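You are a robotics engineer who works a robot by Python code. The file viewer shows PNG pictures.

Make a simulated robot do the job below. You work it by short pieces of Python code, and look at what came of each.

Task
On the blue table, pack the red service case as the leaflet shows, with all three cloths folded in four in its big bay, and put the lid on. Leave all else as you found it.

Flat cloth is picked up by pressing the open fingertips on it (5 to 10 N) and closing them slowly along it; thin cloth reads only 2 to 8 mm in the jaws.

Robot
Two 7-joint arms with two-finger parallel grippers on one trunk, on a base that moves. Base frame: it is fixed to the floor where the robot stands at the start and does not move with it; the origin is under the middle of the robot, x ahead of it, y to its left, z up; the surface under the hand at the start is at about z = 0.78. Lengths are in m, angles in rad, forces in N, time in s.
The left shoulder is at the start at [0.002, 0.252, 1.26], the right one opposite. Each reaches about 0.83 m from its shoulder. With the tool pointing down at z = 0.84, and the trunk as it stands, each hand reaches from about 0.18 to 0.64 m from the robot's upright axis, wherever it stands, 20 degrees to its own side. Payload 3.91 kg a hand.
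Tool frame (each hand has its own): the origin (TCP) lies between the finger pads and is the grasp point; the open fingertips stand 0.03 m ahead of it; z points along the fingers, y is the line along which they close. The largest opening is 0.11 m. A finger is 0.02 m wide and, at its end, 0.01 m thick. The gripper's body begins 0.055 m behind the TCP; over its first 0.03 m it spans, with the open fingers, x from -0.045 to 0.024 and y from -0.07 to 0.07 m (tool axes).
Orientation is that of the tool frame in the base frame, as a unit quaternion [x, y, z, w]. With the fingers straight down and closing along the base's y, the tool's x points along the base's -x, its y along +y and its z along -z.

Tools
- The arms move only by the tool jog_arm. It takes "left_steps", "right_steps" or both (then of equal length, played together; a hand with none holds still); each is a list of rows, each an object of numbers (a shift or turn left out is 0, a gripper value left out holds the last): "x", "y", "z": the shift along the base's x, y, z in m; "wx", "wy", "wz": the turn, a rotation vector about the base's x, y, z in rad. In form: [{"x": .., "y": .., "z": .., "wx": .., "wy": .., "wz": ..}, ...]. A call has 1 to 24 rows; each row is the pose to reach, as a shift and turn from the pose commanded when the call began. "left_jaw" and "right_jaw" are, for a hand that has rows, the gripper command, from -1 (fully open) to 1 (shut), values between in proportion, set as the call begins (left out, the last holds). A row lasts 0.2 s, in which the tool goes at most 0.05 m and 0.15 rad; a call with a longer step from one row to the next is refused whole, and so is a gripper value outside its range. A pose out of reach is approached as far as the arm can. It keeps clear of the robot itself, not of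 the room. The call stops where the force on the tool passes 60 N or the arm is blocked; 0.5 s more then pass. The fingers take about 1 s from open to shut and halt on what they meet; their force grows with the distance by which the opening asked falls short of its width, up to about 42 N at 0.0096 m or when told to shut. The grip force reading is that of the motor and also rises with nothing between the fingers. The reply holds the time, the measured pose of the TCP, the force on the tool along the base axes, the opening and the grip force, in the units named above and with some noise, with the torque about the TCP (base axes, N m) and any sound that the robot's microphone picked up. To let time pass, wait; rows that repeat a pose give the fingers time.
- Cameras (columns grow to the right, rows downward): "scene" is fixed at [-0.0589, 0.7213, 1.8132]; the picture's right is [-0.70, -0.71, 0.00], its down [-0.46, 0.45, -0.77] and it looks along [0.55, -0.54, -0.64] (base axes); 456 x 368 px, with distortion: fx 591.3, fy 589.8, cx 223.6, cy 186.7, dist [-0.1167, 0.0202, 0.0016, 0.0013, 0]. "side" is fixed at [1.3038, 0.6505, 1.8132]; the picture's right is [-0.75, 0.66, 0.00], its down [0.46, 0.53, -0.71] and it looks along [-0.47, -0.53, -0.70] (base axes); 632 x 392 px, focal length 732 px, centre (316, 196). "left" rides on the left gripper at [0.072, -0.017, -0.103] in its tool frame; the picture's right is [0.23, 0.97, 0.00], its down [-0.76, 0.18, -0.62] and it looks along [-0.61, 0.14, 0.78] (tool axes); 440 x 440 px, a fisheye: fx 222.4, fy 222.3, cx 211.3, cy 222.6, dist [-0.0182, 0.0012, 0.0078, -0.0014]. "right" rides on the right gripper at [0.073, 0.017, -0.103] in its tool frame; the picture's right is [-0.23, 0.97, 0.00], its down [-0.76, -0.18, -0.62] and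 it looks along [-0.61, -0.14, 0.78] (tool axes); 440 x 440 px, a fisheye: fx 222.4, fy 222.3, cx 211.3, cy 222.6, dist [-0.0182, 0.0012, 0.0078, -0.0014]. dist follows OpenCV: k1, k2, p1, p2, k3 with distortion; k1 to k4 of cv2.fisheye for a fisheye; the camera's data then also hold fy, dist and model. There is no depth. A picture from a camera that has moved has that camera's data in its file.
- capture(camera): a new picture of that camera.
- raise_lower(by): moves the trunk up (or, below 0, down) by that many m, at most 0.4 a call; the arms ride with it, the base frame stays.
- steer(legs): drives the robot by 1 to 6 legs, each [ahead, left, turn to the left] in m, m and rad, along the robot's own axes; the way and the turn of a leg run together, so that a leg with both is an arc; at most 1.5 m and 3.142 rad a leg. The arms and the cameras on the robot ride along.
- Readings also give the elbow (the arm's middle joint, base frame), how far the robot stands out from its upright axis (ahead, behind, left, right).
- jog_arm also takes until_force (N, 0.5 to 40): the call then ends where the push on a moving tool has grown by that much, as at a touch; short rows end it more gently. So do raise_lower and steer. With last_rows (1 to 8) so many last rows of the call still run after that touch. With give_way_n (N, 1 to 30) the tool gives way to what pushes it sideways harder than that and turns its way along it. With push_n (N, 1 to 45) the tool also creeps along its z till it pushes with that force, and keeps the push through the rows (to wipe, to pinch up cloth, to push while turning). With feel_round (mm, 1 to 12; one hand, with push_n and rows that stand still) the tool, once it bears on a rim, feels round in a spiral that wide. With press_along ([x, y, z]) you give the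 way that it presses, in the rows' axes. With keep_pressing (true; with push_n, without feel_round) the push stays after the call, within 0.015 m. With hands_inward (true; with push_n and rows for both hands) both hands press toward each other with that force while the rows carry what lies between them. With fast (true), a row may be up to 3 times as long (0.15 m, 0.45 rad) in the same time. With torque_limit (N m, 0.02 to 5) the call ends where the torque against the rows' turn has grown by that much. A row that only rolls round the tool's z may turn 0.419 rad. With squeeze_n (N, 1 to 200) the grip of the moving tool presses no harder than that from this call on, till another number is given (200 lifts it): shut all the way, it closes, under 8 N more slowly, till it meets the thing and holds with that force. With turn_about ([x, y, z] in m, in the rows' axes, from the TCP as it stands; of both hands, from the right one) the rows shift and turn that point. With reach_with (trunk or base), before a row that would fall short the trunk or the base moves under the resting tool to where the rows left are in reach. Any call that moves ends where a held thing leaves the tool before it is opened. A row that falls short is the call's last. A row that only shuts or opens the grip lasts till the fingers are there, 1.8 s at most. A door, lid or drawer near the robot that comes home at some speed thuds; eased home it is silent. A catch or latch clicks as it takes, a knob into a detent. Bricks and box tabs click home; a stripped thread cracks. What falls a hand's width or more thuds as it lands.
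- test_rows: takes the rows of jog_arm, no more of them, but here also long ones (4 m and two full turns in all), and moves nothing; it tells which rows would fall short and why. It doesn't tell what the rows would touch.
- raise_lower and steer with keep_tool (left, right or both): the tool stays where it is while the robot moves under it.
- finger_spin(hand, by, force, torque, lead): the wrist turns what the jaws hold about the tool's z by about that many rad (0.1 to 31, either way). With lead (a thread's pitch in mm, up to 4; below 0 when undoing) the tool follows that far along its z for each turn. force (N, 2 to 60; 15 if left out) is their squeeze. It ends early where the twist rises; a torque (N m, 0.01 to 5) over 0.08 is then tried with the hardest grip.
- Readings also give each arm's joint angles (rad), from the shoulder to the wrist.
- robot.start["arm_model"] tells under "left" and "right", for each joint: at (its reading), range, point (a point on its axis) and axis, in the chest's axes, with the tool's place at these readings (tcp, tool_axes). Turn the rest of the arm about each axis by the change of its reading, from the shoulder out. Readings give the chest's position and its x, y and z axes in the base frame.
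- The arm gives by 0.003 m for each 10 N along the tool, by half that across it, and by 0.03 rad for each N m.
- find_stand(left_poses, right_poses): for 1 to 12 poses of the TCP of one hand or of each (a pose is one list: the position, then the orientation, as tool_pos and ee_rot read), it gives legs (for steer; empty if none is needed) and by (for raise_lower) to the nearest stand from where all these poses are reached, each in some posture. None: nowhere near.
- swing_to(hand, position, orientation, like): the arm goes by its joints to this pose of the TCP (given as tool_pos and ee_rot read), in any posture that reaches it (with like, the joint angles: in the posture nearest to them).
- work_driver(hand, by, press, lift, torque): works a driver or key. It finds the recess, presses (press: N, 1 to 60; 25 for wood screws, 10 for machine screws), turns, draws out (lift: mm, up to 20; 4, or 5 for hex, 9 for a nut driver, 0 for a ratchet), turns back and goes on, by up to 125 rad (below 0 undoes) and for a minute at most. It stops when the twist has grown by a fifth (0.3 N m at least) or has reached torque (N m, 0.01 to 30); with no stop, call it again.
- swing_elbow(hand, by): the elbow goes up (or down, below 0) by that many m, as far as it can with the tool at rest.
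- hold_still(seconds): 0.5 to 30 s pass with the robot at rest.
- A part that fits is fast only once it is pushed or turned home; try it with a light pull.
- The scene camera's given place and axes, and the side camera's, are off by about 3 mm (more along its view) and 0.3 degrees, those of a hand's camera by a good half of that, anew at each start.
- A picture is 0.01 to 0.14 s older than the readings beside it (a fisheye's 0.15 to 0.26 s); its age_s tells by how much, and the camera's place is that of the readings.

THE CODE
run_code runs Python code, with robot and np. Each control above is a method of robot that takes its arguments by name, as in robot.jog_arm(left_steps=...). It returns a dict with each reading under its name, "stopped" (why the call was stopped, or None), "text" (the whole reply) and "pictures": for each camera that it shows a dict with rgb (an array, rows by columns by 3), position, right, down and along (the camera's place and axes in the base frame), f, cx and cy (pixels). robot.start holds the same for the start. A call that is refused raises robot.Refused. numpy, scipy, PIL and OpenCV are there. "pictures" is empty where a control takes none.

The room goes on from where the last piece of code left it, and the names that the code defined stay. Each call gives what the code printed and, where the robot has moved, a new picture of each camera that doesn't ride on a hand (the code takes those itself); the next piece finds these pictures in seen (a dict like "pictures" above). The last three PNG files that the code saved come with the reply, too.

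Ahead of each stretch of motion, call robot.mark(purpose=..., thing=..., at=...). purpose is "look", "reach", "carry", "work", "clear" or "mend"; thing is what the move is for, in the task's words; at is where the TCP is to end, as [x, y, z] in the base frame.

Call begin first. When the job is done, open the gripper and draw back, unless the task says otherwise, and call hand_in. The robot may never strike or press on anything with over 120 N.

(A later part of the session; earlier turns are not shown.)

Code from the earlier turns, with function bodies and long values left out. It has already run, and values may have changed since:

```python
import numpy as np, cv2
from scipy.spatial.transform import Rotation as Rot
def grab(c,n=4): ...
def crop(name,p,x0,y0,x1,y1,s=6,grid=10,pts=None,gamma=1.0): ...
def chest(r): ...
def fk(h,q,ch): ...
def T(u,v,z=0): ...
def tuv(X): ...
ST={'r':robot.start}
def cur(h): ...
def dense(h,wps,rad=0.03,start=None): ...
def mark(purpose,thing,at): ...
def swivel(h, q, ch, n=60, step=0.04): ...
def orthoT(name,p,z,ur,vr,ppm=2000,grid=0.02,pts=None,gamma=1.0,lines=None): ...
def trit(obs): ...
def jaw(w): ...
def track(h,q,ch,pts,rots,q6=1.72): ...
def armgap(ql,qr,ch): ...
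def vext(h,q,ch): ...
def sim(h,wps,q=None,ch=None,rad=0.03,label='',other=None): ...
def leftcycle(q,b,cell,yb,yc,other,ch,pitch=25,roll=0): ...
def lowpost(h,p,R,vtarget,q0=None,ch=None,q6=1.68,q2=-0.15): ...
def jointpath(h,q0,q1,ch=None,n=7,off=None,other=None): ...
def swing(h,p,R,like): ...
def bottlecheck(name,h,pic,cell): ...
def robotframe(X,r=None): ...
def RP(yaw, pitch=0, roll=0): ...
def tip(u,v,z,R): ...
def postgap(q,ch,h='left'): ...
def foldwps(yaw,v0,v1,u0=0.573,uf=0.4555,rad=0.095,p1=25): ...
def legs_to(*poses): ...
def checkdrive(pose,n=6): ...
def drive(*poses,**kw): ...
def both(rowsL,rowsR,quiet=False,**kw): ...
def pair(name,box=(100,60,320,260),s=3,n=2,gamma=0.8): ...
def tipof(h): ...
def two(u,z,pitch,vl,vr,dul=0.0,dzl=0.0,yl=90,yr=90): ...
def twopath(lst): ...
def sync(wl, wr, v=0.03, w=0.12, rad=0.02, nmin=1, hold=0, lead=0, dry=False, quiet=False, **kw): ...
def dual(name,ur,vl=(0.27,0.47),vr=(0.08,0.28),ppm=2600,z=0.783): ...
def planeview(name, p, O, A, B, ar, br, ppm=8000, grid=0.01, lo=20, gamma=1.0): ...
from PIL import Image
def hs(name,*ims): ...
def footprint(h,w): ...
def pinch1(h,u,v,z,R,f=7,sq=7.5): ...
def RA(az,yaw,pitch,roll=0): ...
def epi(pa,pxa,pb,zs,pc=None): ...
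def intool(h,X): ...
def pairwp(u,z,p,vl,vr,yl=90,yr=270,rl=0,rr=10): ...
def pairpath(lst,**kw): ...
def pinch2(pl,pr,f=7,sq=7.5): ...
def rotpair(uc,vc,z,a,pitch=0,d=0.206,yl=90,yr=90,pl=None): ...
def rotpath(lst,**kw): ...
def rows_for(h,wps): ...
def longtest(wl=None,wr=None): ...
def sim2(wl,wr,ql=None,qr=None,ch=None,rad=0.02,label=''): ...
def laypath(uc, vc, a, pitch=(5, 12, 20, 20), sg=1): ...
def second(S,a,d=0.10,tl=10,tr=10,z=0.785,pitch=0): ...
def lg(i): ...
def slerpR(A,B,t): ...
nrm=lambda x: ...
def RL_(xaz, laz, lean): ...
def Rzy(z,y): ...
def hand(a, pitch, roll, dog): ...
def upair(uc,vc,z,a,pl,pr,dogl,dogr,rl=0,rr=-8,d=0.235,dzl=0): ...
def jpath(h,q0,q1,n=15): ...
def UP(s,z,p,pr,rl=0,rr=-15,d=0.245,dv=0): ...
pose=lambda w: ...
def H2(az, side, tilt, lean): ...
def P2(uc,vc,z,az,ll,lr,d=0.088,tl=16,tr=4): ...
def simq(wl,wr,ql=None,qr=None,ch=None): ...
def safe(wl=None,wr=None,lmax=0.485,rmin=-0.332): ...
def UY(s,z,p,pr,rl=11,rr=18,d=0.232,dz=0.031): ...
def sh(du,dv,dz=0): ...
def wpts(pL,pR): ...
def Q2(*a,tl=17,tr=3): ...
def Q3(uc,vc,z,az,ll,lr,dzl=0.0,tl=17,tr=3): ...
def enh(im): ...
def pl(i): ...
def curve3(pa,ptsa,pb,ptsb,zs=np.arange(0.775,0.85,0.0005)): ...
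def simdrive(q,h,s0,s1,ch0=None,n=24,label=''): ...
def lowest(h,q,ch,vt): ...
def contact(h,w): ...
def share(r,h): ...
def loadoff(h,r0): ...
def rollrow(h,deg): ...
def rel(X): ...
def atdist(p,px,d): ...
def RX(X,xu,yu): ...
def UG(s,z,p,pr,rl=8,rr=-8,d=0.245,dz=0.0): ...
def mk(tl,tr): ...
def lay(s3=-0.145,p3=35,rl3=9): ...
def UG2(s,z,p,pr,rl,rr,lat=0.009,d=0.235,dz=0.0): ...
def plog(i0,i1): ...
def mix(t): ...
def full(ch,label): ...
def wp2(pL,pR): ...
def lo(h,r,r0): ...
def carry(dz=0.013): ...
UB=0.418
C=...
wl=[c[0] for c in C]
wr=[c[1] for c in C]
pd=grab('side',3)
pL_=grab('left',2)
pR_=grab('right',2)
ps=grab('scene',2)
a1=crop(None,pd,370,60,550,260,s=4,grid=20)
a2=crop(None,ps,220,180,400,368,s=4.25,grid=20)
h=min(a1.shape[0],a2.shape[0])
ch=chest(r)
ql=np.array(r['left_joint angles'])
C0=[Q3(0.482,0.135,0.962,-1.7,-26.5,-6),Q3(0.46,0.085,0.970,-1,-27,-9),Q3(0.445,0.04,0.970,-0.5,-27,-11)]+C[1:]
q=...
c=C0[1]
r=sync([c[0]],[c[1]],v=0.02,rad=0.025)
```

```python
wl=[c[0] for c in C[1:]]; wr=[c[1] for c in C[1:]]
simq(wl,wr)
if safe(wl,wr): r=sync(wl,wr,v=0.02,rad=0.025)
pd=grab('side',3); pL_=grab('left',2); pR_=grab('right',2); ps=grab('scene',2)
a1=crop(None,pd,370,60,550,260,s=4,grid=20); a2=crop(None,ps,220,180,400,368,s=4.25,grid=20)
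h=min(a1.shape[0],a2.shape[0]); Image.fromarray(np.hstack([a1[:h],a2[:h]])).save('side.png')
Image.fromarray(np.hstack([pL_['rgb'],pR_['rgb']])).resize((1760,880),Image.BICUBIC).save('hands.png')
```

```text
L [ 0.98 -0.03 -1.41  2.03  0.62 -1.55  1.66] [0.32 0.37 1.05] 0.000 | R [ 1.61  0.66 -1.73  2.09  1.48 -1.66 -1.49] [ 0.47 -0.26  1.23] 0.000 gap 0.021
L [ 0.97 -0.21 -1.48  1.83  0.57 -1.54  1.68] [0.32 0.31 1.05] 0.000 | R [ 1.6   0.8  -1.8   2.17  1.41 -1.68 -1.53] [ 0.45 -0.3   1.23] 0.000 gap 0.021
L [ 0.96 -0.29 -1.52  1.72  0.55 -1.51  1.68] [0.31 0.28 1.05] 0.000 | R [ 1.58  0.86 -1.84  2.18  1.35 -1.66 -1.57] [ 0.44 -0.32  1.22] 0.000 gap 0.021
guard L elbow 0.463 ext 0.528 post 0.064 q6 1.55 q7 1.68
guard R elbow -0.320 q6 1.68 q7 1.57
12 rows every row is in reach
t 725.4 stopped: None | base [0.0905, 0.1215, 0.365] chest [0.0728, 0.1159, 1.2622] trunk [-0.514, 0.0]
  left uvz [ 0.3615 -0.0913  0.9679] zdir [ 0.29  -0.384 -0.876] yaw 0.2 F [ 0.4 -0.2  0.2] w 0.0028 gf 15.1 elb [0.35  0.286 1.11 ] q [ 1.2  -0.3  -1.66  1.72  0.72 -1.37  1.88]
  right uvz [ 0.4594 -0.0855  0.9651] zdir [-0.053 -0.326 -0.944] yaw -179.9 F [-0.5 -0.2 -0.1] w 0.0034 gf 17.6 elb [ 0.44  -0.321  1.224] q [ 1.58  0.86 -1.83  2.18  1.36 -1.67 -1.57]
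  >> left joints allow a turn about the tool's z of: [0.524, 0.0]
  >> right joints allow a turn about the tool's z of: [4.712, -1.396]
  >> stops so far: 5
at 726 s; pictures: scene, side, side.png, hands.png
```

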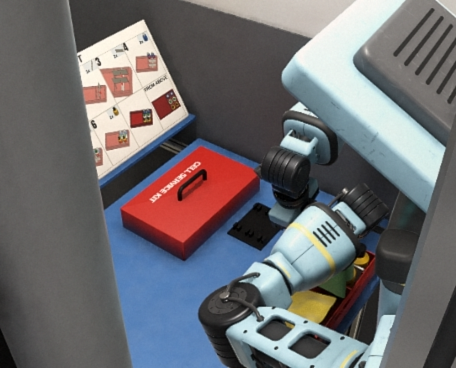

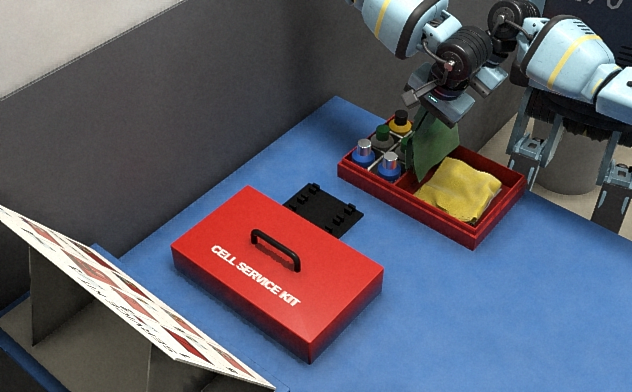

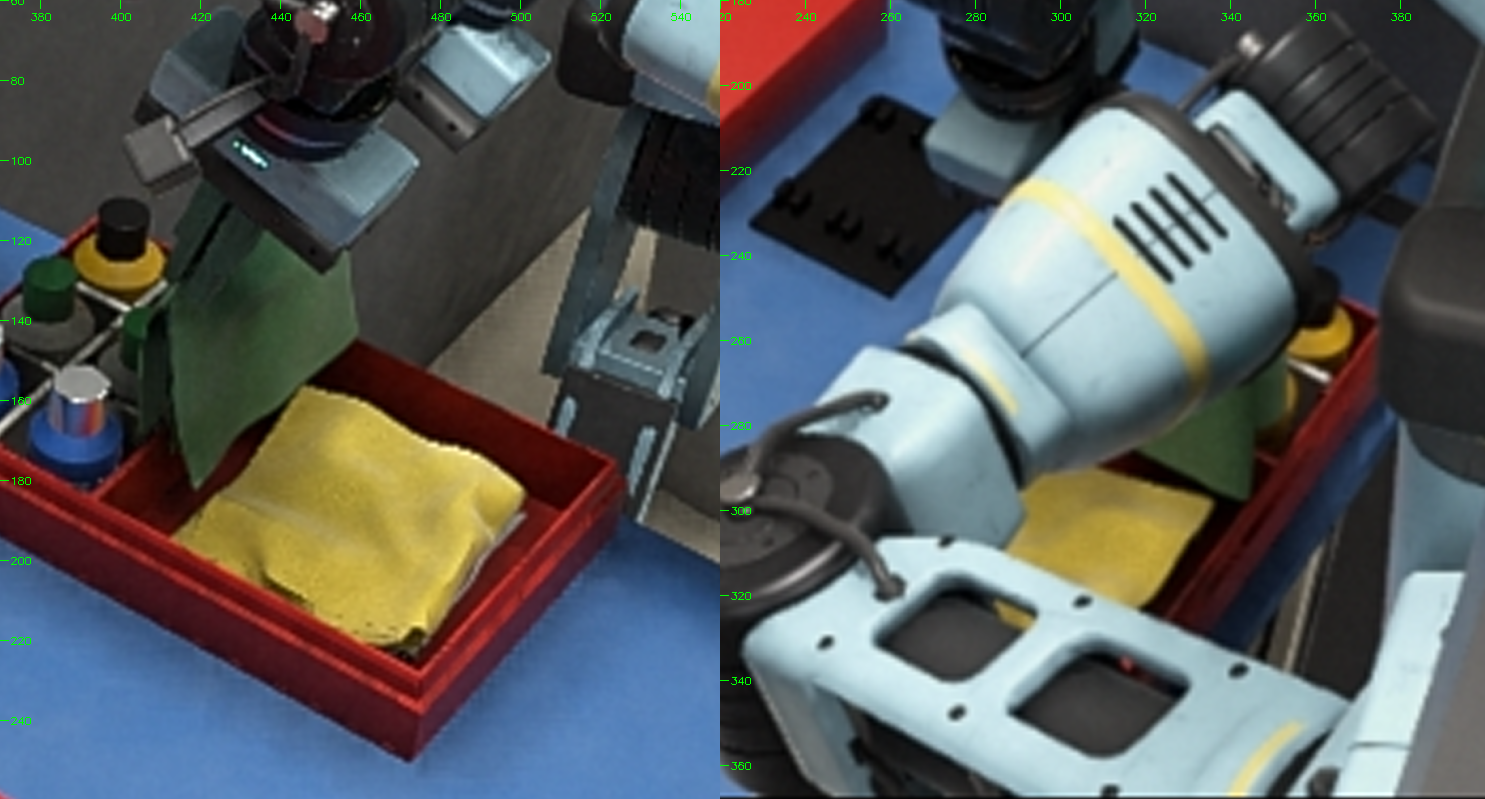

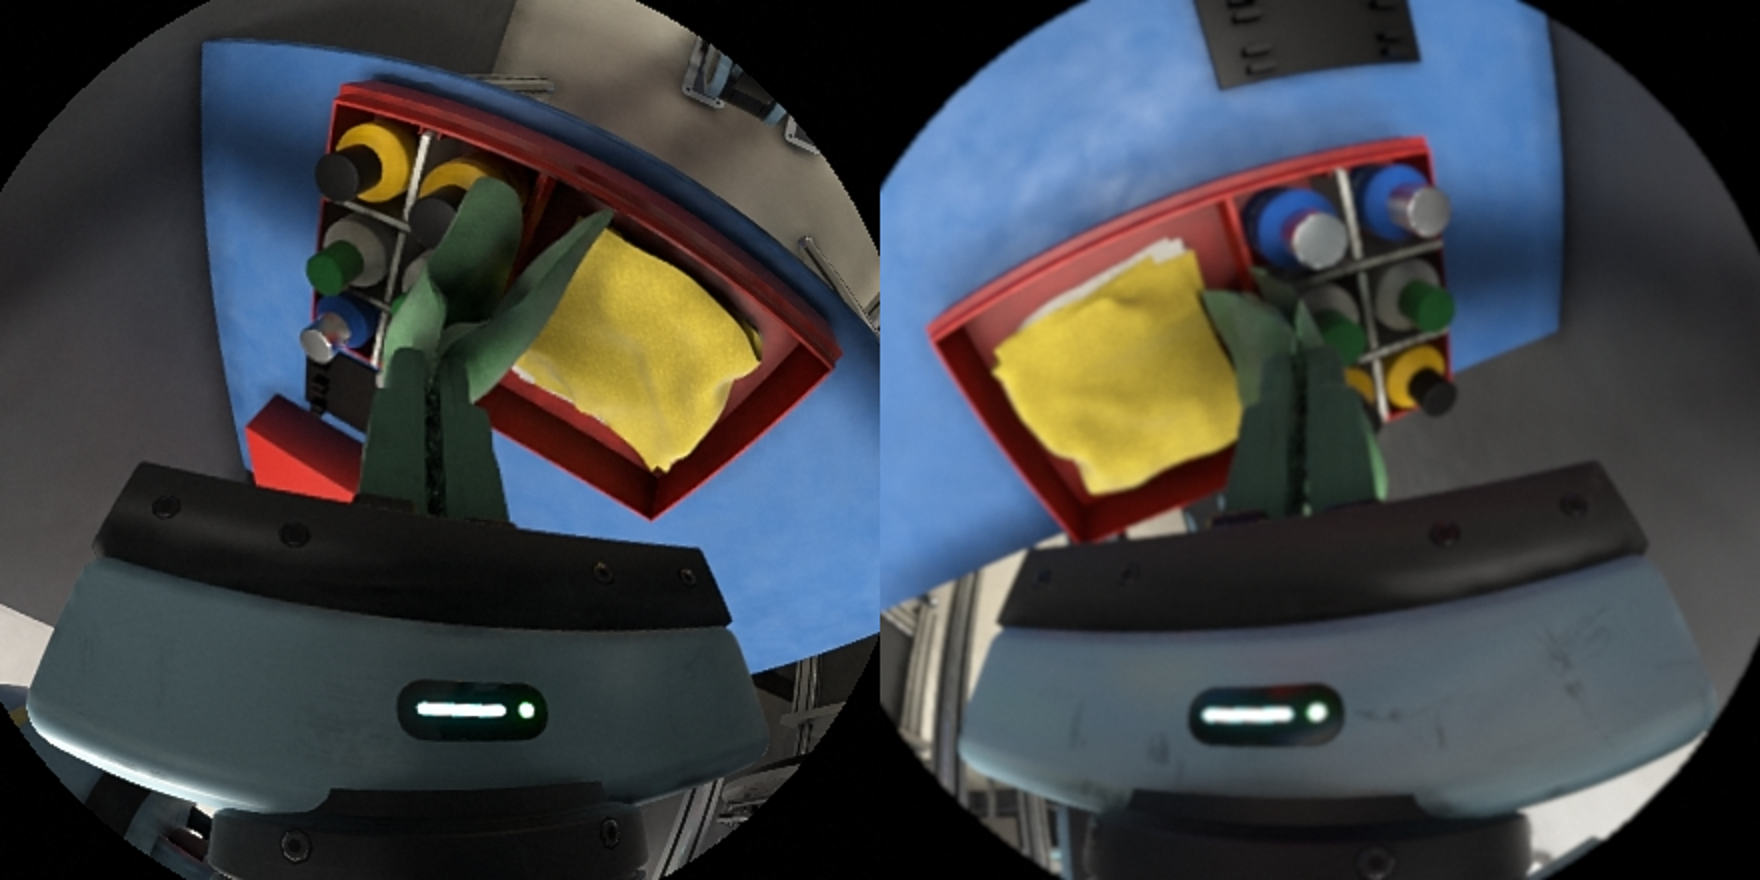

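```python
print(tipof('left'),tipof('right'))
print('near-left-half',trit([(pd,(459.5,144)),(pL_,(305,105)),(ps,(344,297))]))
print('far-left-half',trit([(pd,(418.5,182)),(pR_,(161,147))]))
print('far-right-half',trit([(pd,(405.5,168)),(pR_,(187,133))]))
print('pile near right corner',trit([(pd,(445.5,156)),(pL_,(303,115)),(ps,(336,297))]))
print('pile far right corner',trit([(pd,(413,194)),(pR_,(157,126))]))
L=[Q3(UB,-0.090,0.909,0,-24,-19,.008),Q3(UB,-0.03,0.896,0,-22,-18,.007),Q3(UB,0.006,0.870,0,-19,-16,.004),Q3(UB,0.033,0.836,0,-16,-15,.002)]
wl=[c[0] for c in L]; wr=[c[1] for c in L]; simq(wl,wr); print(safe(wl,wr))
```

```text
[ 0.3702 -0.1029  0.9416] [ 0.4578 -0.0953  0.9368]
near-left-half (array([ 0.3248, -0.0698,  0.8407]), [array([-2., -3.]), array([-1.5,  4.8]), array([0. , 4.1])])
far-left-half (array([ 0.4575, -0.075 ,  0.819 ]), [array([-0.6,  0. ]), array([-0.5,  0.9])])
far-right-half (array([ 0.4716, -0.1015,  0.8513]), [array([-1.4, -0.1]), array([-1.8,  2. ])])
pile near right corner (array([ 0.346 , -0.0761,  0.8174]), [array([ 2.3, -2.4]), array([-10.9,   2.4]), array([-0.8,  4.6])])
pile far right corner (array([ 0.4768, -0.0768,  0.7995]), [array([-2.3, -0. ]), array([-2.2,  3. ])])
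L [ 1.17 -0.27 -1.7   1.71  0.68 -1.32  1.88] [0.35 0.29 1.1 ] 0.000 | R [ 1.53  0.83 -1.86  2.14  1.3  -1.62 -1.56] [ 0.44 -0.31  1.21] 0.000 gap 0.021
L [ 1.18 -0.11 -1.73  1.86  0.67 -1.34  1.89] [0.35 0.35 1.09] 0.000 | R [ 1.49  0.65 -1.83  2.03  1.32 -1.62 -1.48] [ 0.47 -0.26  1.19] 0.000 gap 0.021
L [ 1.17 -0.03 -1.78  1.9   0.65 -1.32  1.87] [0.34 0.37 1.09] 0.000 | R [ 1.43  0.55 -1.83  1.94  1.29 -1.57 -1.47] [ 0.47 -0.23  1.18] 0.000 gap 0.021
L [ 1.15  0.02 -1.84  1.88  0.61 -1.29  1.86] [0.34 0.39 1.08] 0.000 | R [ 1.37  0.46 -1.85  1.83  1.25 -1.51 -1.47] [ 0.47 -0.2   1.15] 0.000 gap 0.021
guard L elbow 0.388 ext 0.453 post 0.080 q6 1.37 q7 1.89
guard R elbow -0.320 q6 1.67 q7 1.57
True
at 726 s; pictures: none, as the robot has not moved
```

```python
L=[Q3(0.429,-0.095,0.927,0,-24,-19,.005),Q3(0.431,-0.084,0.911,0,-24,-19,.007),Q3(0.430,-0.058,0.903,0,-23,-18.5,.008),Q3(0.428,-0.03,0.895,0,-22,-18,.007)]
wl=[c[0] for c in L]; wr=[c[1] for c in L]; simq(wl,wr)
mark('carry','green cloth',Q3(0.42,0.033,0.836,0,-16,-15,.002)[1][0])
if safe(wl,wr): r=sync(wl,wr,v=0.013,rad=0.01)
pd=grab('side',3); pL_=grab('left',2); pR_=grab('right',2); ps=grab('scene',2)
a1=crop(None,pd,370,60,550,260,s=4,grid=20); a2=crop(None,ps,220,180,400,368,s=4.25,grid=20)
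h=min(a1.shape[0],a2.shape[0]); Image.fromarray(np.hstack([a1[:h],a2[:h]])).save('side.png')
Image.fromarray(np.hstack([pL_['rgb'],pR_['rgb']])).resize((1760,880),Image.BICUBIC).save('hands.png')
```

```text
L [ 1.19 -0.28 -1.67  1.68  0.72 -1.33  1.85] [0.35 0.29 1.11] 0.000 | R [ 1.56  0.85 -1.84  2.13  1.34 -1.65 -1.6 ] [ 0.44 -0.32  1.22] 0.000 gap 0.021
L [ 1.18 -0.25 -1.69  1.7   0.7  -1.3   1.85] [0.35 0.3  1.1 ] 0.000 | R [ 1.53  0.8  -1.85  2.09  1.32 -1.62 -1.59] [ 0.45 -0.3   1.21] 0.000 gap 0.021
L [ 1.18 -0.18 -1.7   1.77  0.69 -1.31  1.85] [0.35 0.32 1.1 ] 0.000 | R [ 1.51  0.73 -1.84  2.05  1.32 -1.62 -1.55] [ 0.46 -0.28  1.2 ] 0.000 gap 0.021
L [ 1.18 -0.1  -1.72  1.84  0.68 -1.32  1.86] [0.35 0.35 1.1 ] 0.000 | R [ 1.49  0.64 -1.83  2.    1.32 -1.61 -1.52] [ 0.47 -0.26  1.2 ] 0.000 gap 0.021
guard L elbow 0.348 ext 0.419 post 0.081 q6 1.37 q7 1.88
guard R elbow -0.320 q6 1.67 q7 1.60
9 rows every row is in reach
t 727.9 stopped: None | base [0.0905, 0.1215, 0.365] chest [0.0723, 0.1155, 1.2626] trunk [-0.514, 0.0]
  left uvz [ 0.3726 -0.026   0.9281] zdir [ 0.295 -0.364 -0.883] yaw 0.0 F [-0.1 -0.4  0.3] w 0.0028 gf 15.3 elb [0.348 0.35  1.094] q [ 1.17 -0.1  -1.72  1.84  0.67 -1.31  1.86]
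  right uvz [ 0.4701 -0.0212  0.923 ] zdir [-0.051 -0.305 -0.951] yaw 180.0 F [-0.5 -0.3  0.1] w 0.0034 gf 18.0 elb [ 0.466 -0.258  1.193] q [ 1.48  0.65 -1.82  2.    1.32 -1.61 -1.52]
  >> left joints allow a turn about the tool's z of: [2.094, -1.571]
  >> right joints allow a turn about the tool's z of: [4.712, -1.396]
  >> stops so far: 5
at 728 s; pictures: scene, side, side.png, hands.png
```

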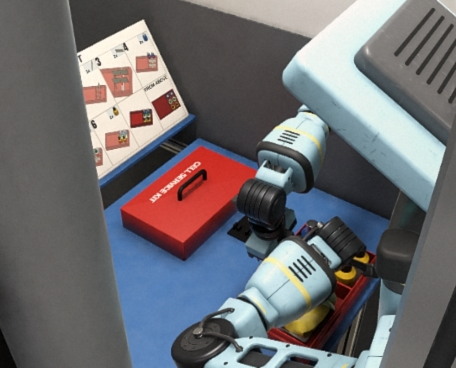

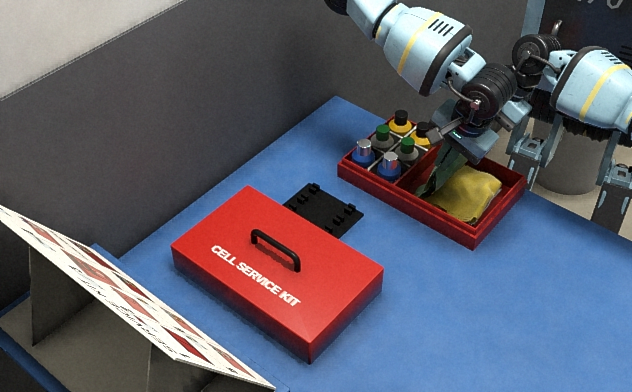

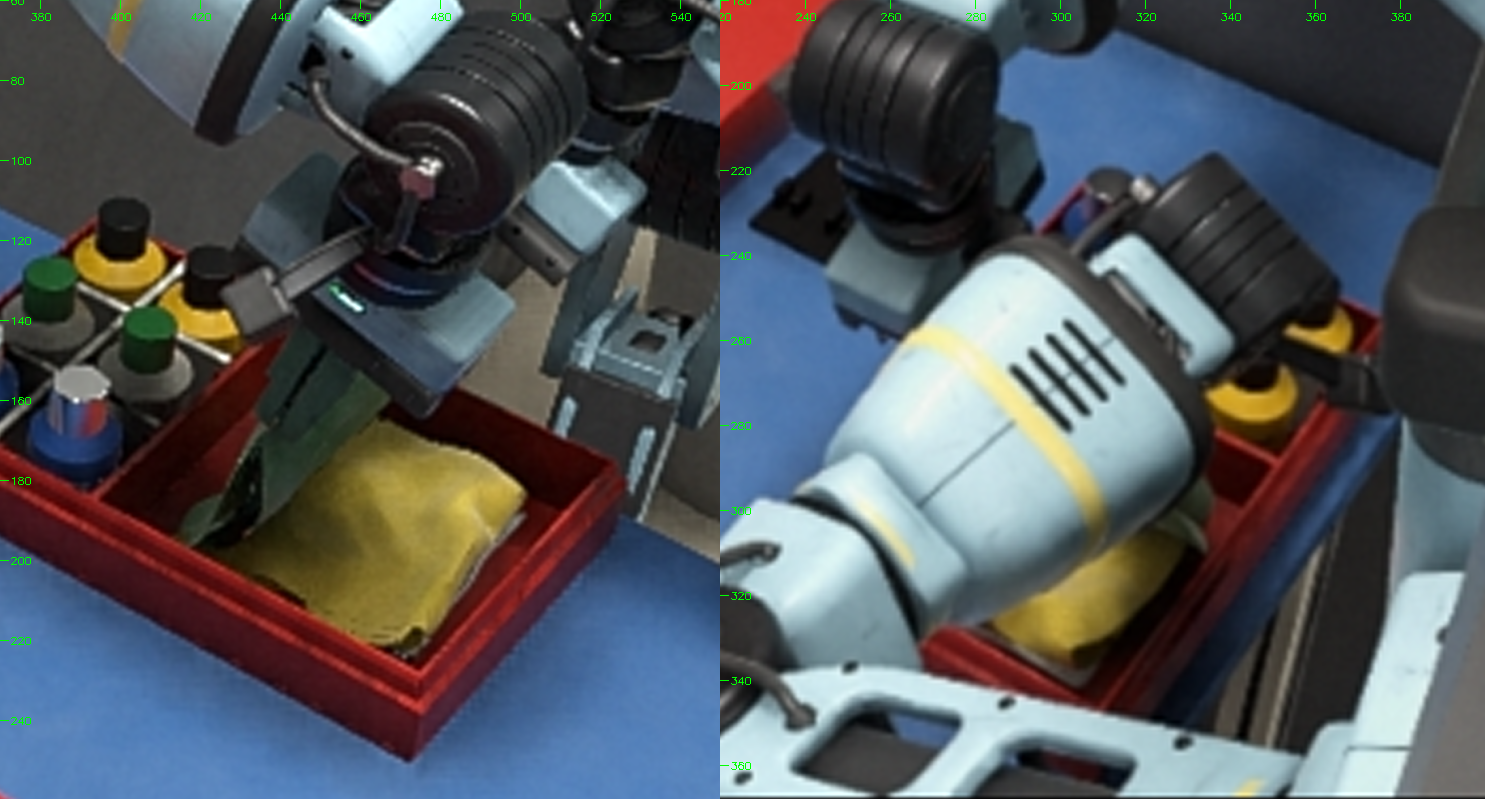

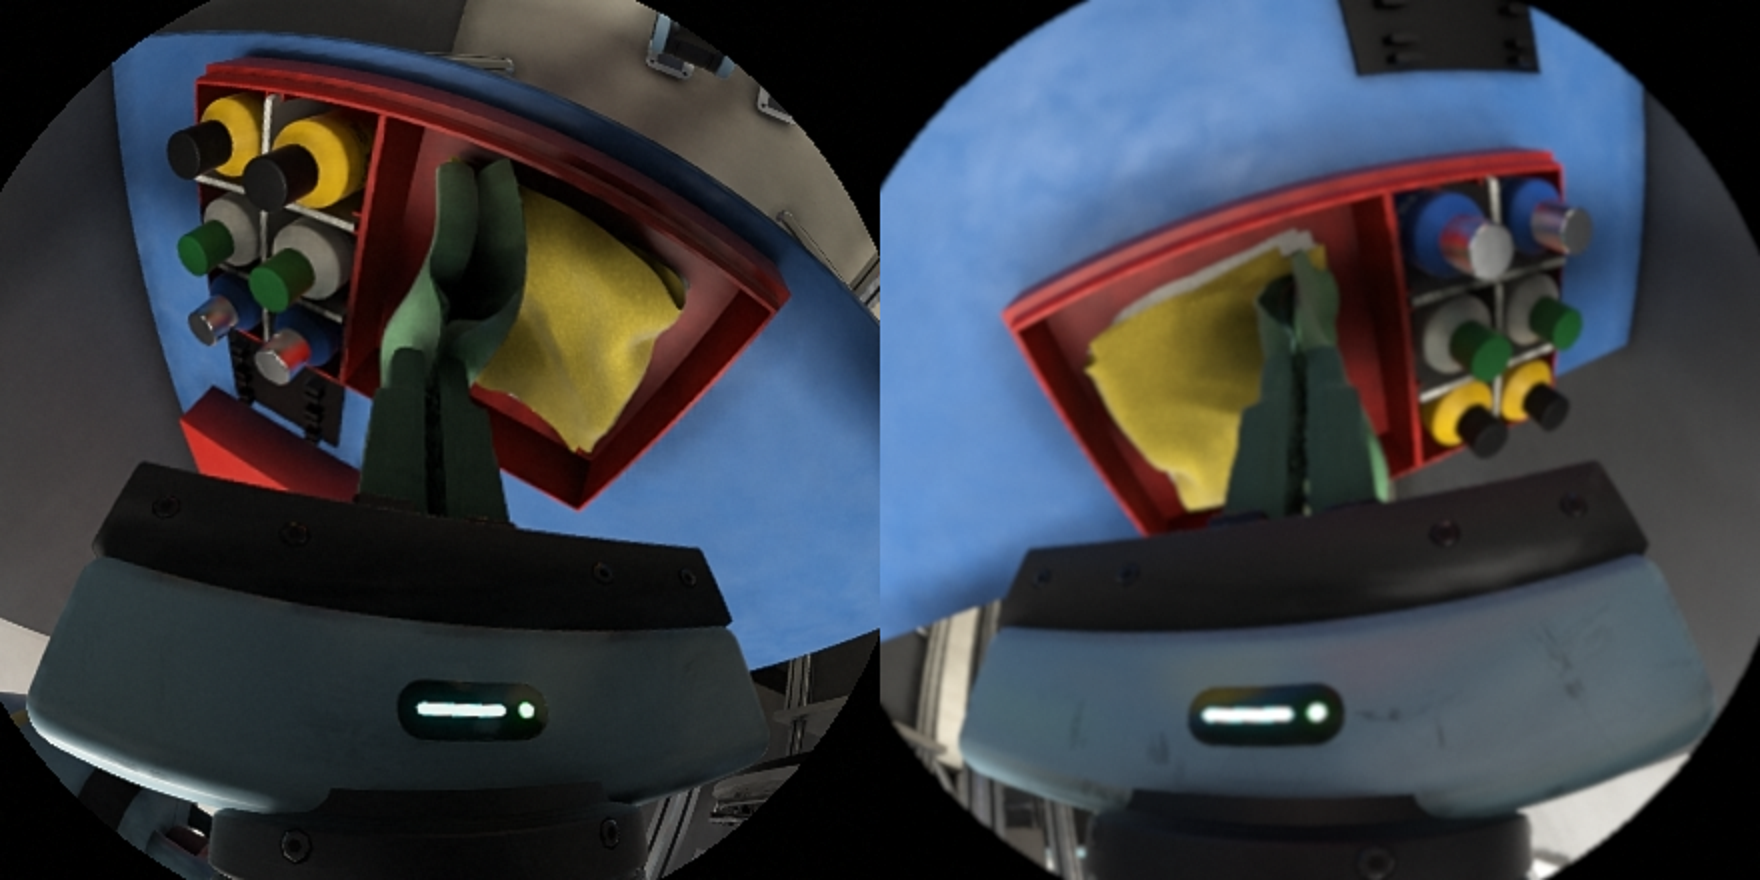

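```python
L=[Q3(0.425,0.005,0.870,0,-19,-16,.005),Q3(0.422,0.032,0.836,0,-16,-15,.004)]
wl=[c[0] for c in L]; wr=[c[1] for c in L]; simq(wl,wr)
if safe(wl,wr): r=sync(wl,wr,v=0.014,rad=0.012)
pd=grab('side',3); pL_=grab('left',2); pR_=grab('right',2); ps=grab('scene',2)
a1=crop(None,pd,370,60,550,260,s=4,grid=20); a2=crop(None,ps,220,180,400,368,s=4.25,grid=20)
h=min(a1.shape[0],a2.shape[0]); Image.fromarray(np.hstack([a1[:h],a2[:h]])).save('side.png')
Image.fromarray(np.hstack([pL_['rgb'],pR_['rgb']])).resize((1760,880),Image.BICUBIC).save('hands.png')
```

```text
L [ 1.16 -0.03 -1.77  1.88  0.66 -1.32  1.85] [0.34 0.37 1.09] 0.000 | R [ 1.43  0.55 -1.82  1.92  1.29 -1.57 -1.5 ] [ 0.47 -0.23  1.18] 0.000 gap 0.021
L [ 1.14  0.02 -1.83  1.87  0.61 -1.3   1.84] [0.34 0.39 1.08] 0.000 | R [ 1.37  0.46 -1.84  1.81  1.25 -1.52 -1.49] [ 0.47 -0.2   1.15] 0.000 gap 0.021
guard L elbow 0.388 ext 0.453 post 0.080 q6 1.32 q7 1.85
guard R elbow -0.259 q6 1.61 q7 1.52
8 rows every row is in reach
t 730.2 stopped: None | base [0.0905, 0.1215, 0.365] chest [0.0725, 0.1155, 1.2624] trunk [-0.514, 0.0]
  left uvz [0.3663 0.0329 0.8673] zdir [ 0.294 -0.261 -0.919] yaw -0.1 F [0.2 0.2 0.6] w 0.0028 gf 15.4 elb [0.336 0.388 1.078] q [ 1.14  0.02 -1.83  1.87  0.61 -1.3   1.84]
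  right uvz [0.4629 0.0396 0.8648] zdir [-0.052 -0.264 -0.963] yaw -179.9 F [-0.5 -0.5  0.1] w 0.0034 gf 18.2 elb [ 0.472 -0.2    1.155] q [ 1.37  0.46 -1.85  1.82  1.25 -1.51 -1.48]
  >> left joints allow a turn about the tool's z of: [2.094, -1.92]
  >> right joints allow a turn about the tool's z of: [4.712, -1.571]
  >> stops so far: 5
at 730 s; pictures: scene, side, side.png, hands.png
```

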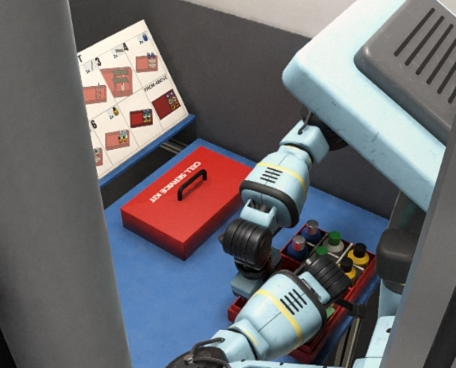

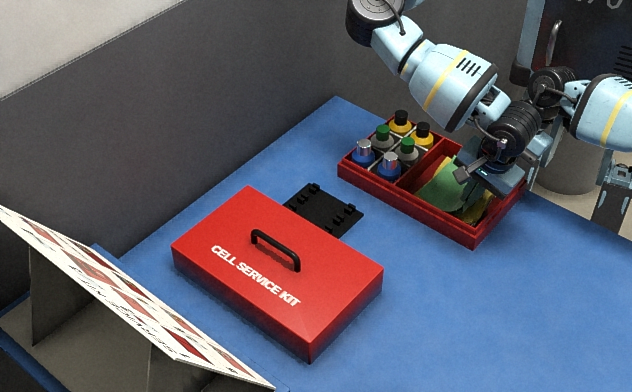

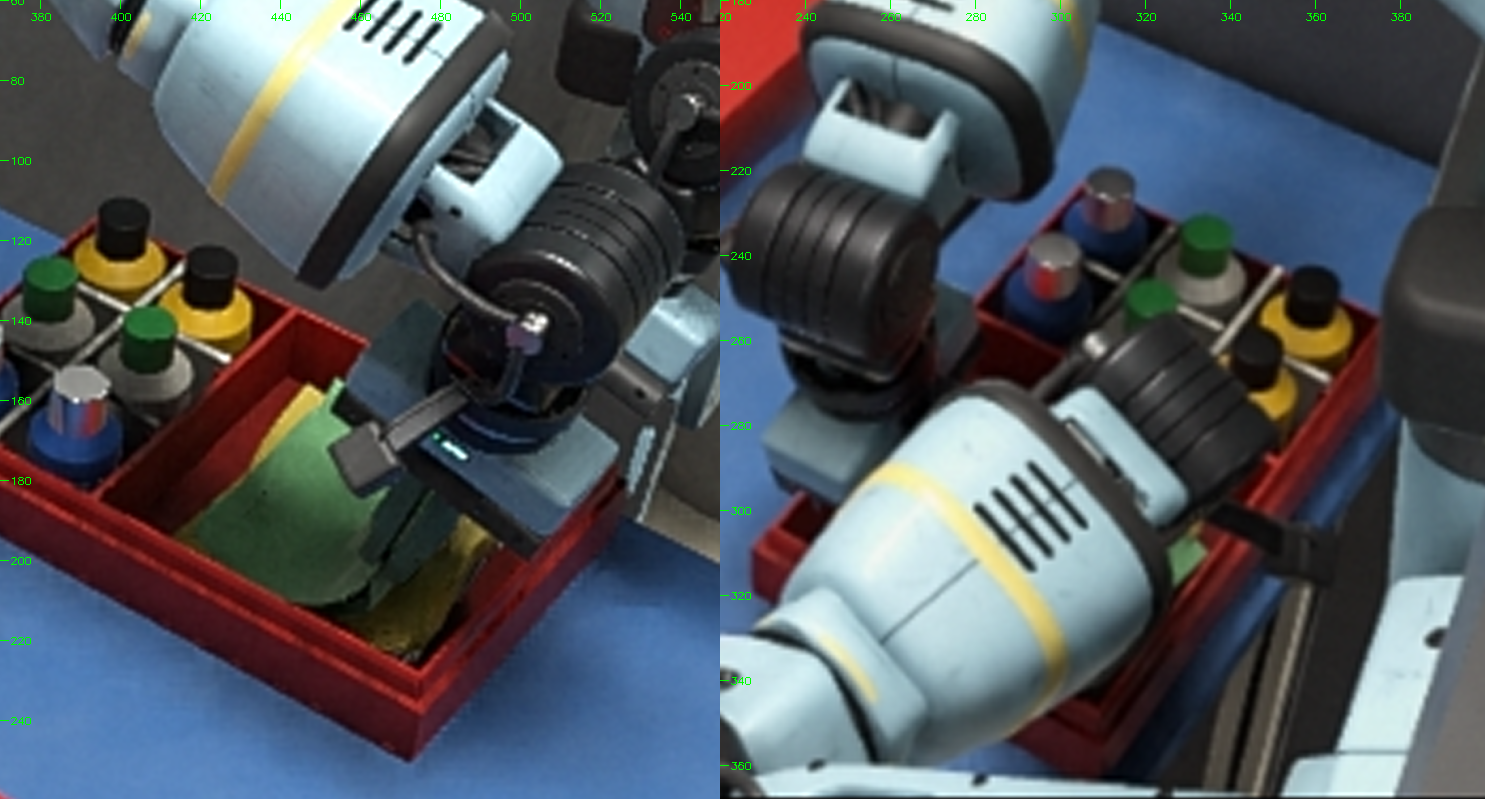

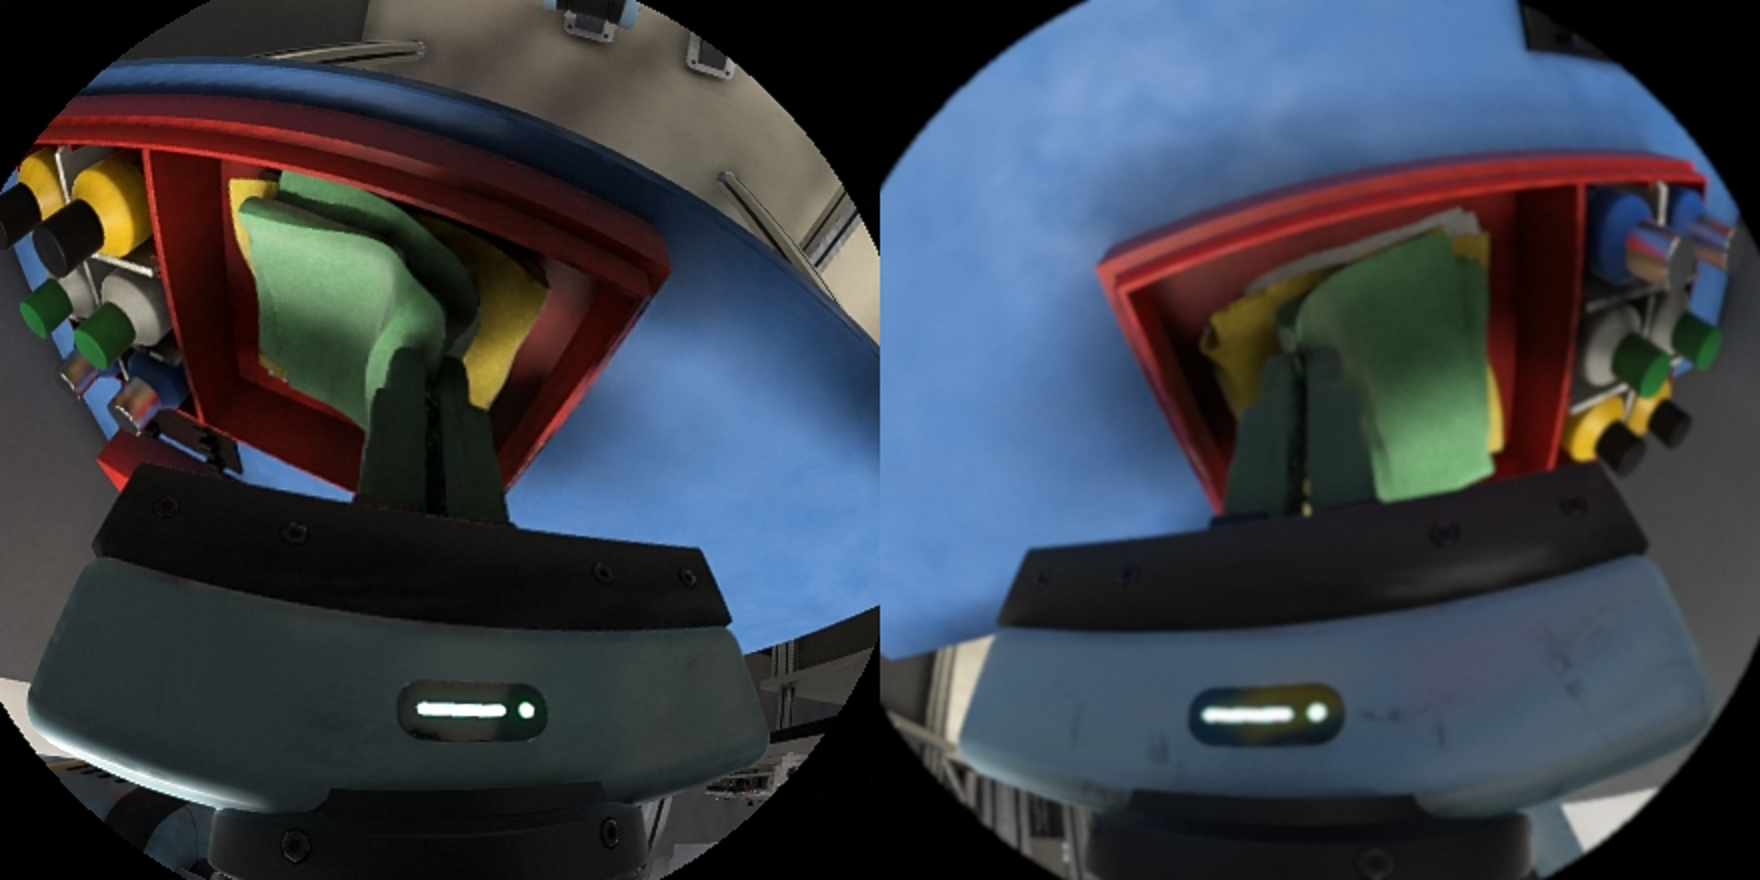

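```python
mark('clear','green cloth',cur('right')[0]+T(0,0.018,0.035))
rows=[sh(0,0.003,-0.004),sh(0,0.006,-0.007),sh(0,0.008,-0.007),sh(0,0.009,-0.006)]
both(rows,rows,left_jaw=jaw(0.022),right_jaw=jaw(0.022),quiet=True)
rows=[sh(0,0.001,0.004),sh(0,0.004,0.014),sh(0,0.008,0.028),sh(0,0.011,0.038),sh(0,0.012,0.042)]
both(rows,rows)
pd=grab('side',3); pL_=grab('left',2); pR_=grab('right',2); ps=grab('scene',2)
a1=crop(None,pd,370,60,550,260,s=4,grid=20); a2=crop(None,ps,220,180,400,368,s=4.25,grid=20)
h=min(a1.shape[0],a2.shape[0]); Image.fromarray(np.hstack([a1[:h],a2[:h]])).save('side.png')
Image.fromarray(np.hstack([pL_['rgb'],pR_['rgb']])).resize((1760,880),Image.BICUBIC).save('hands.png')
```

```text
t 732.8 stopped: None | base [0.0905, 0.1215, 0.365] chest [0.0724, 0.1156, 1.2625] trunk [-0.514, 0.0]
  left uvz [0.3665 0.0537 0.9033] zdir [ 0.294 -0.261 -0.919] yaw -0.1 F [-0.1  0.1  0.4] w 0.0217 gf 0.1 elb [0.344 0.41  1.097] q [ 1.2   0.08 -1.78  1.99  0.67 -1.36  1.84]
  right uvz [0.4634 0.0608 0.901 ] zdir [-0.051 -0.262 -0.964] yaw -179.9 F [-0.3 -0.6 -0.1] w 0.0223 gf 0.1 elb [ 0.479 -0.186  1.169] q [ 1.42  0.42 -1.79  1.83  1.32 -1.58 -1.46]
  >> left joints allow a turn about the tool's z of: [2.618, -1.92]
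  >> right joints allow a turn about the tool's z of: [4.538, -1.571]
  >> stops so far: 5
at 733 s; pictures: scene, side, side.png, hands.png
```

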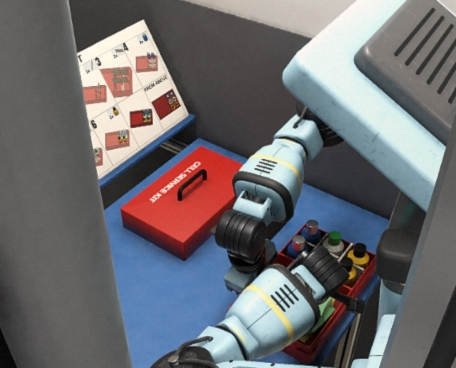

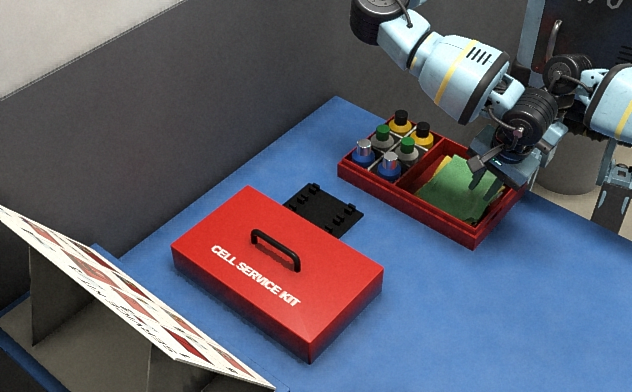

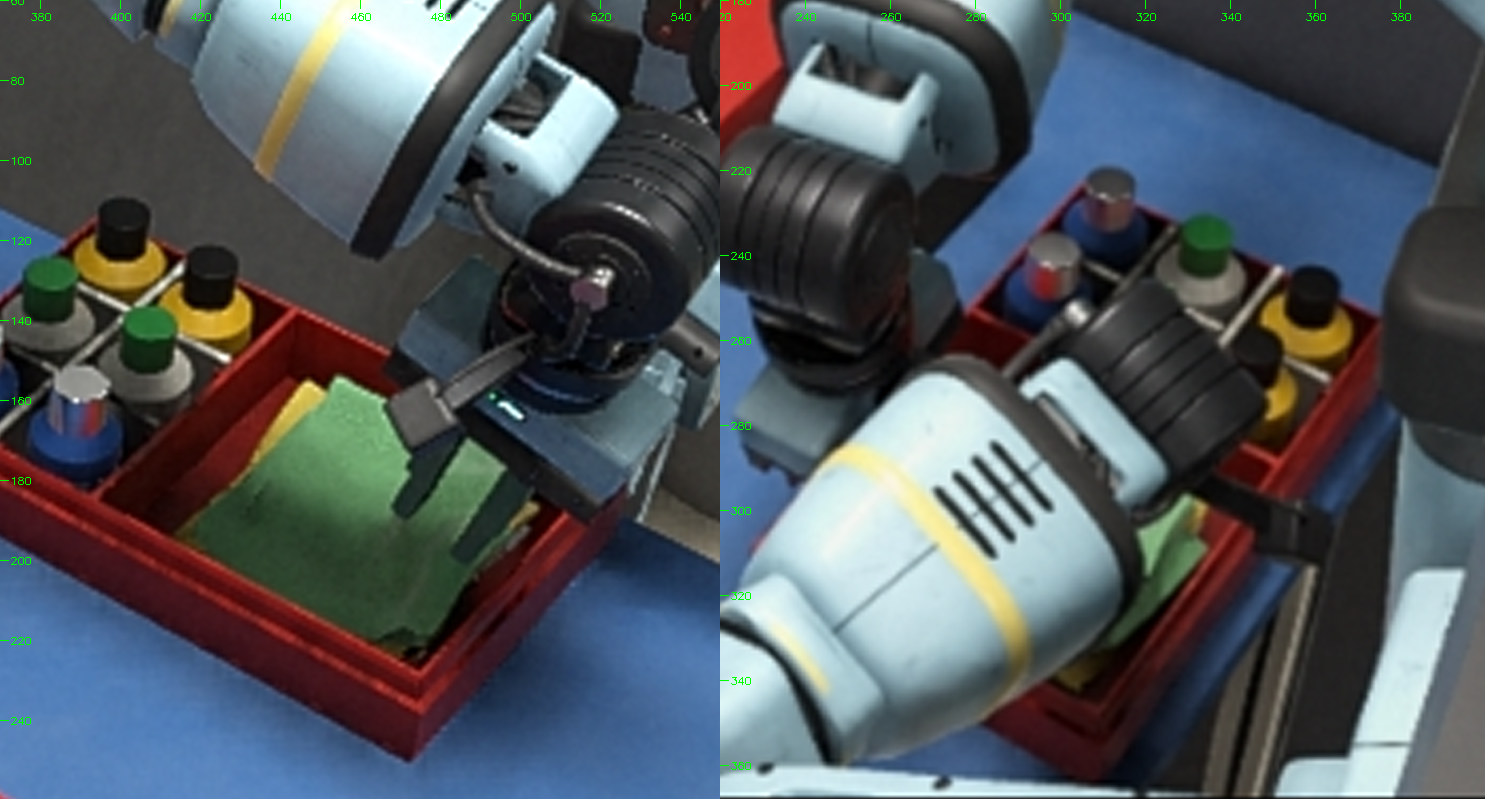

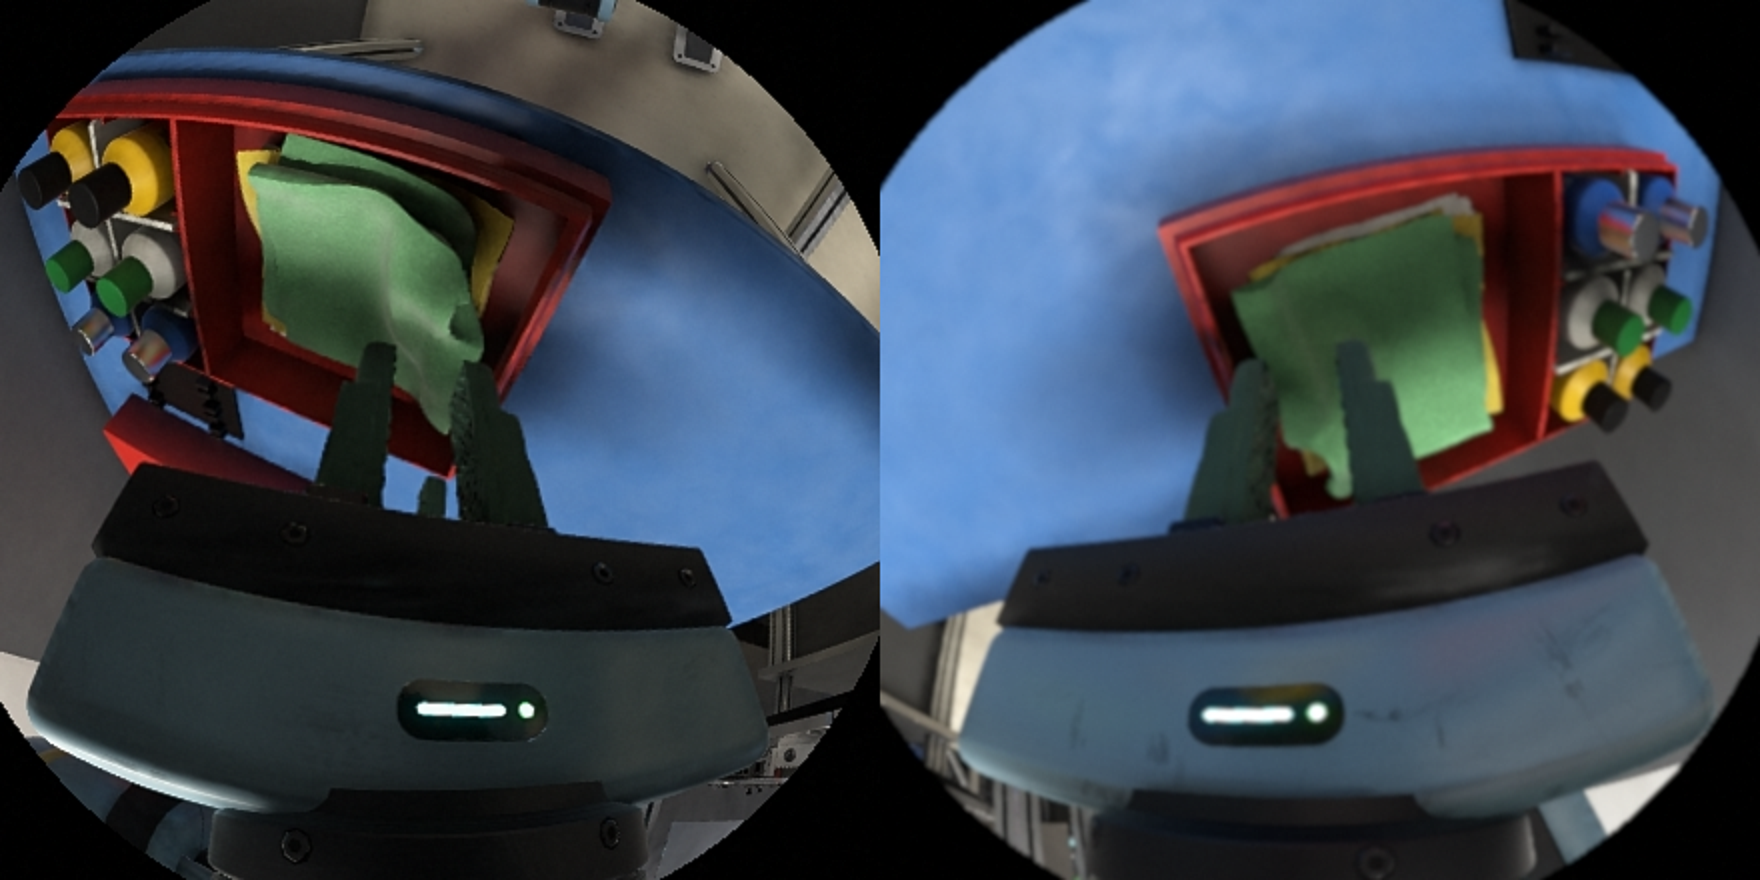

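```python
pL_=grab('left',5); pR_=grab('right',5)
a1=crop(None,pL_,100,45,290,235,s=5,grid=10,gamma=0.7); a2=crop(None,pR_,150,80,340,270,s=5,grid=10,gamma=0.7)
Image.fromarray(np.hstack([a1,a2])).save('o.png')
im1=orthoT(None,pL_,0.825,(0.30,0.54),(-0.13,0.11),ppm=2500)
im2=orthoT(None,pR_,0.825,(0.30,0.54),(-0.13,0.11),ppm=2500)
im3=orthoT(None,pd,0.825,(0.30,0.54),(-0.13,0.11),ppm=2500)
Image.fromarray(np.hstack([im1,im2,im3])).save('o2.png')
print(tuv(pL_['position']),tuv(pR_['position']))
```

```text
[0.2664 0.0593 0.9818] [0.541  0.0708 1.0022]
at 733 s; pictures: o.png, o2.png
```

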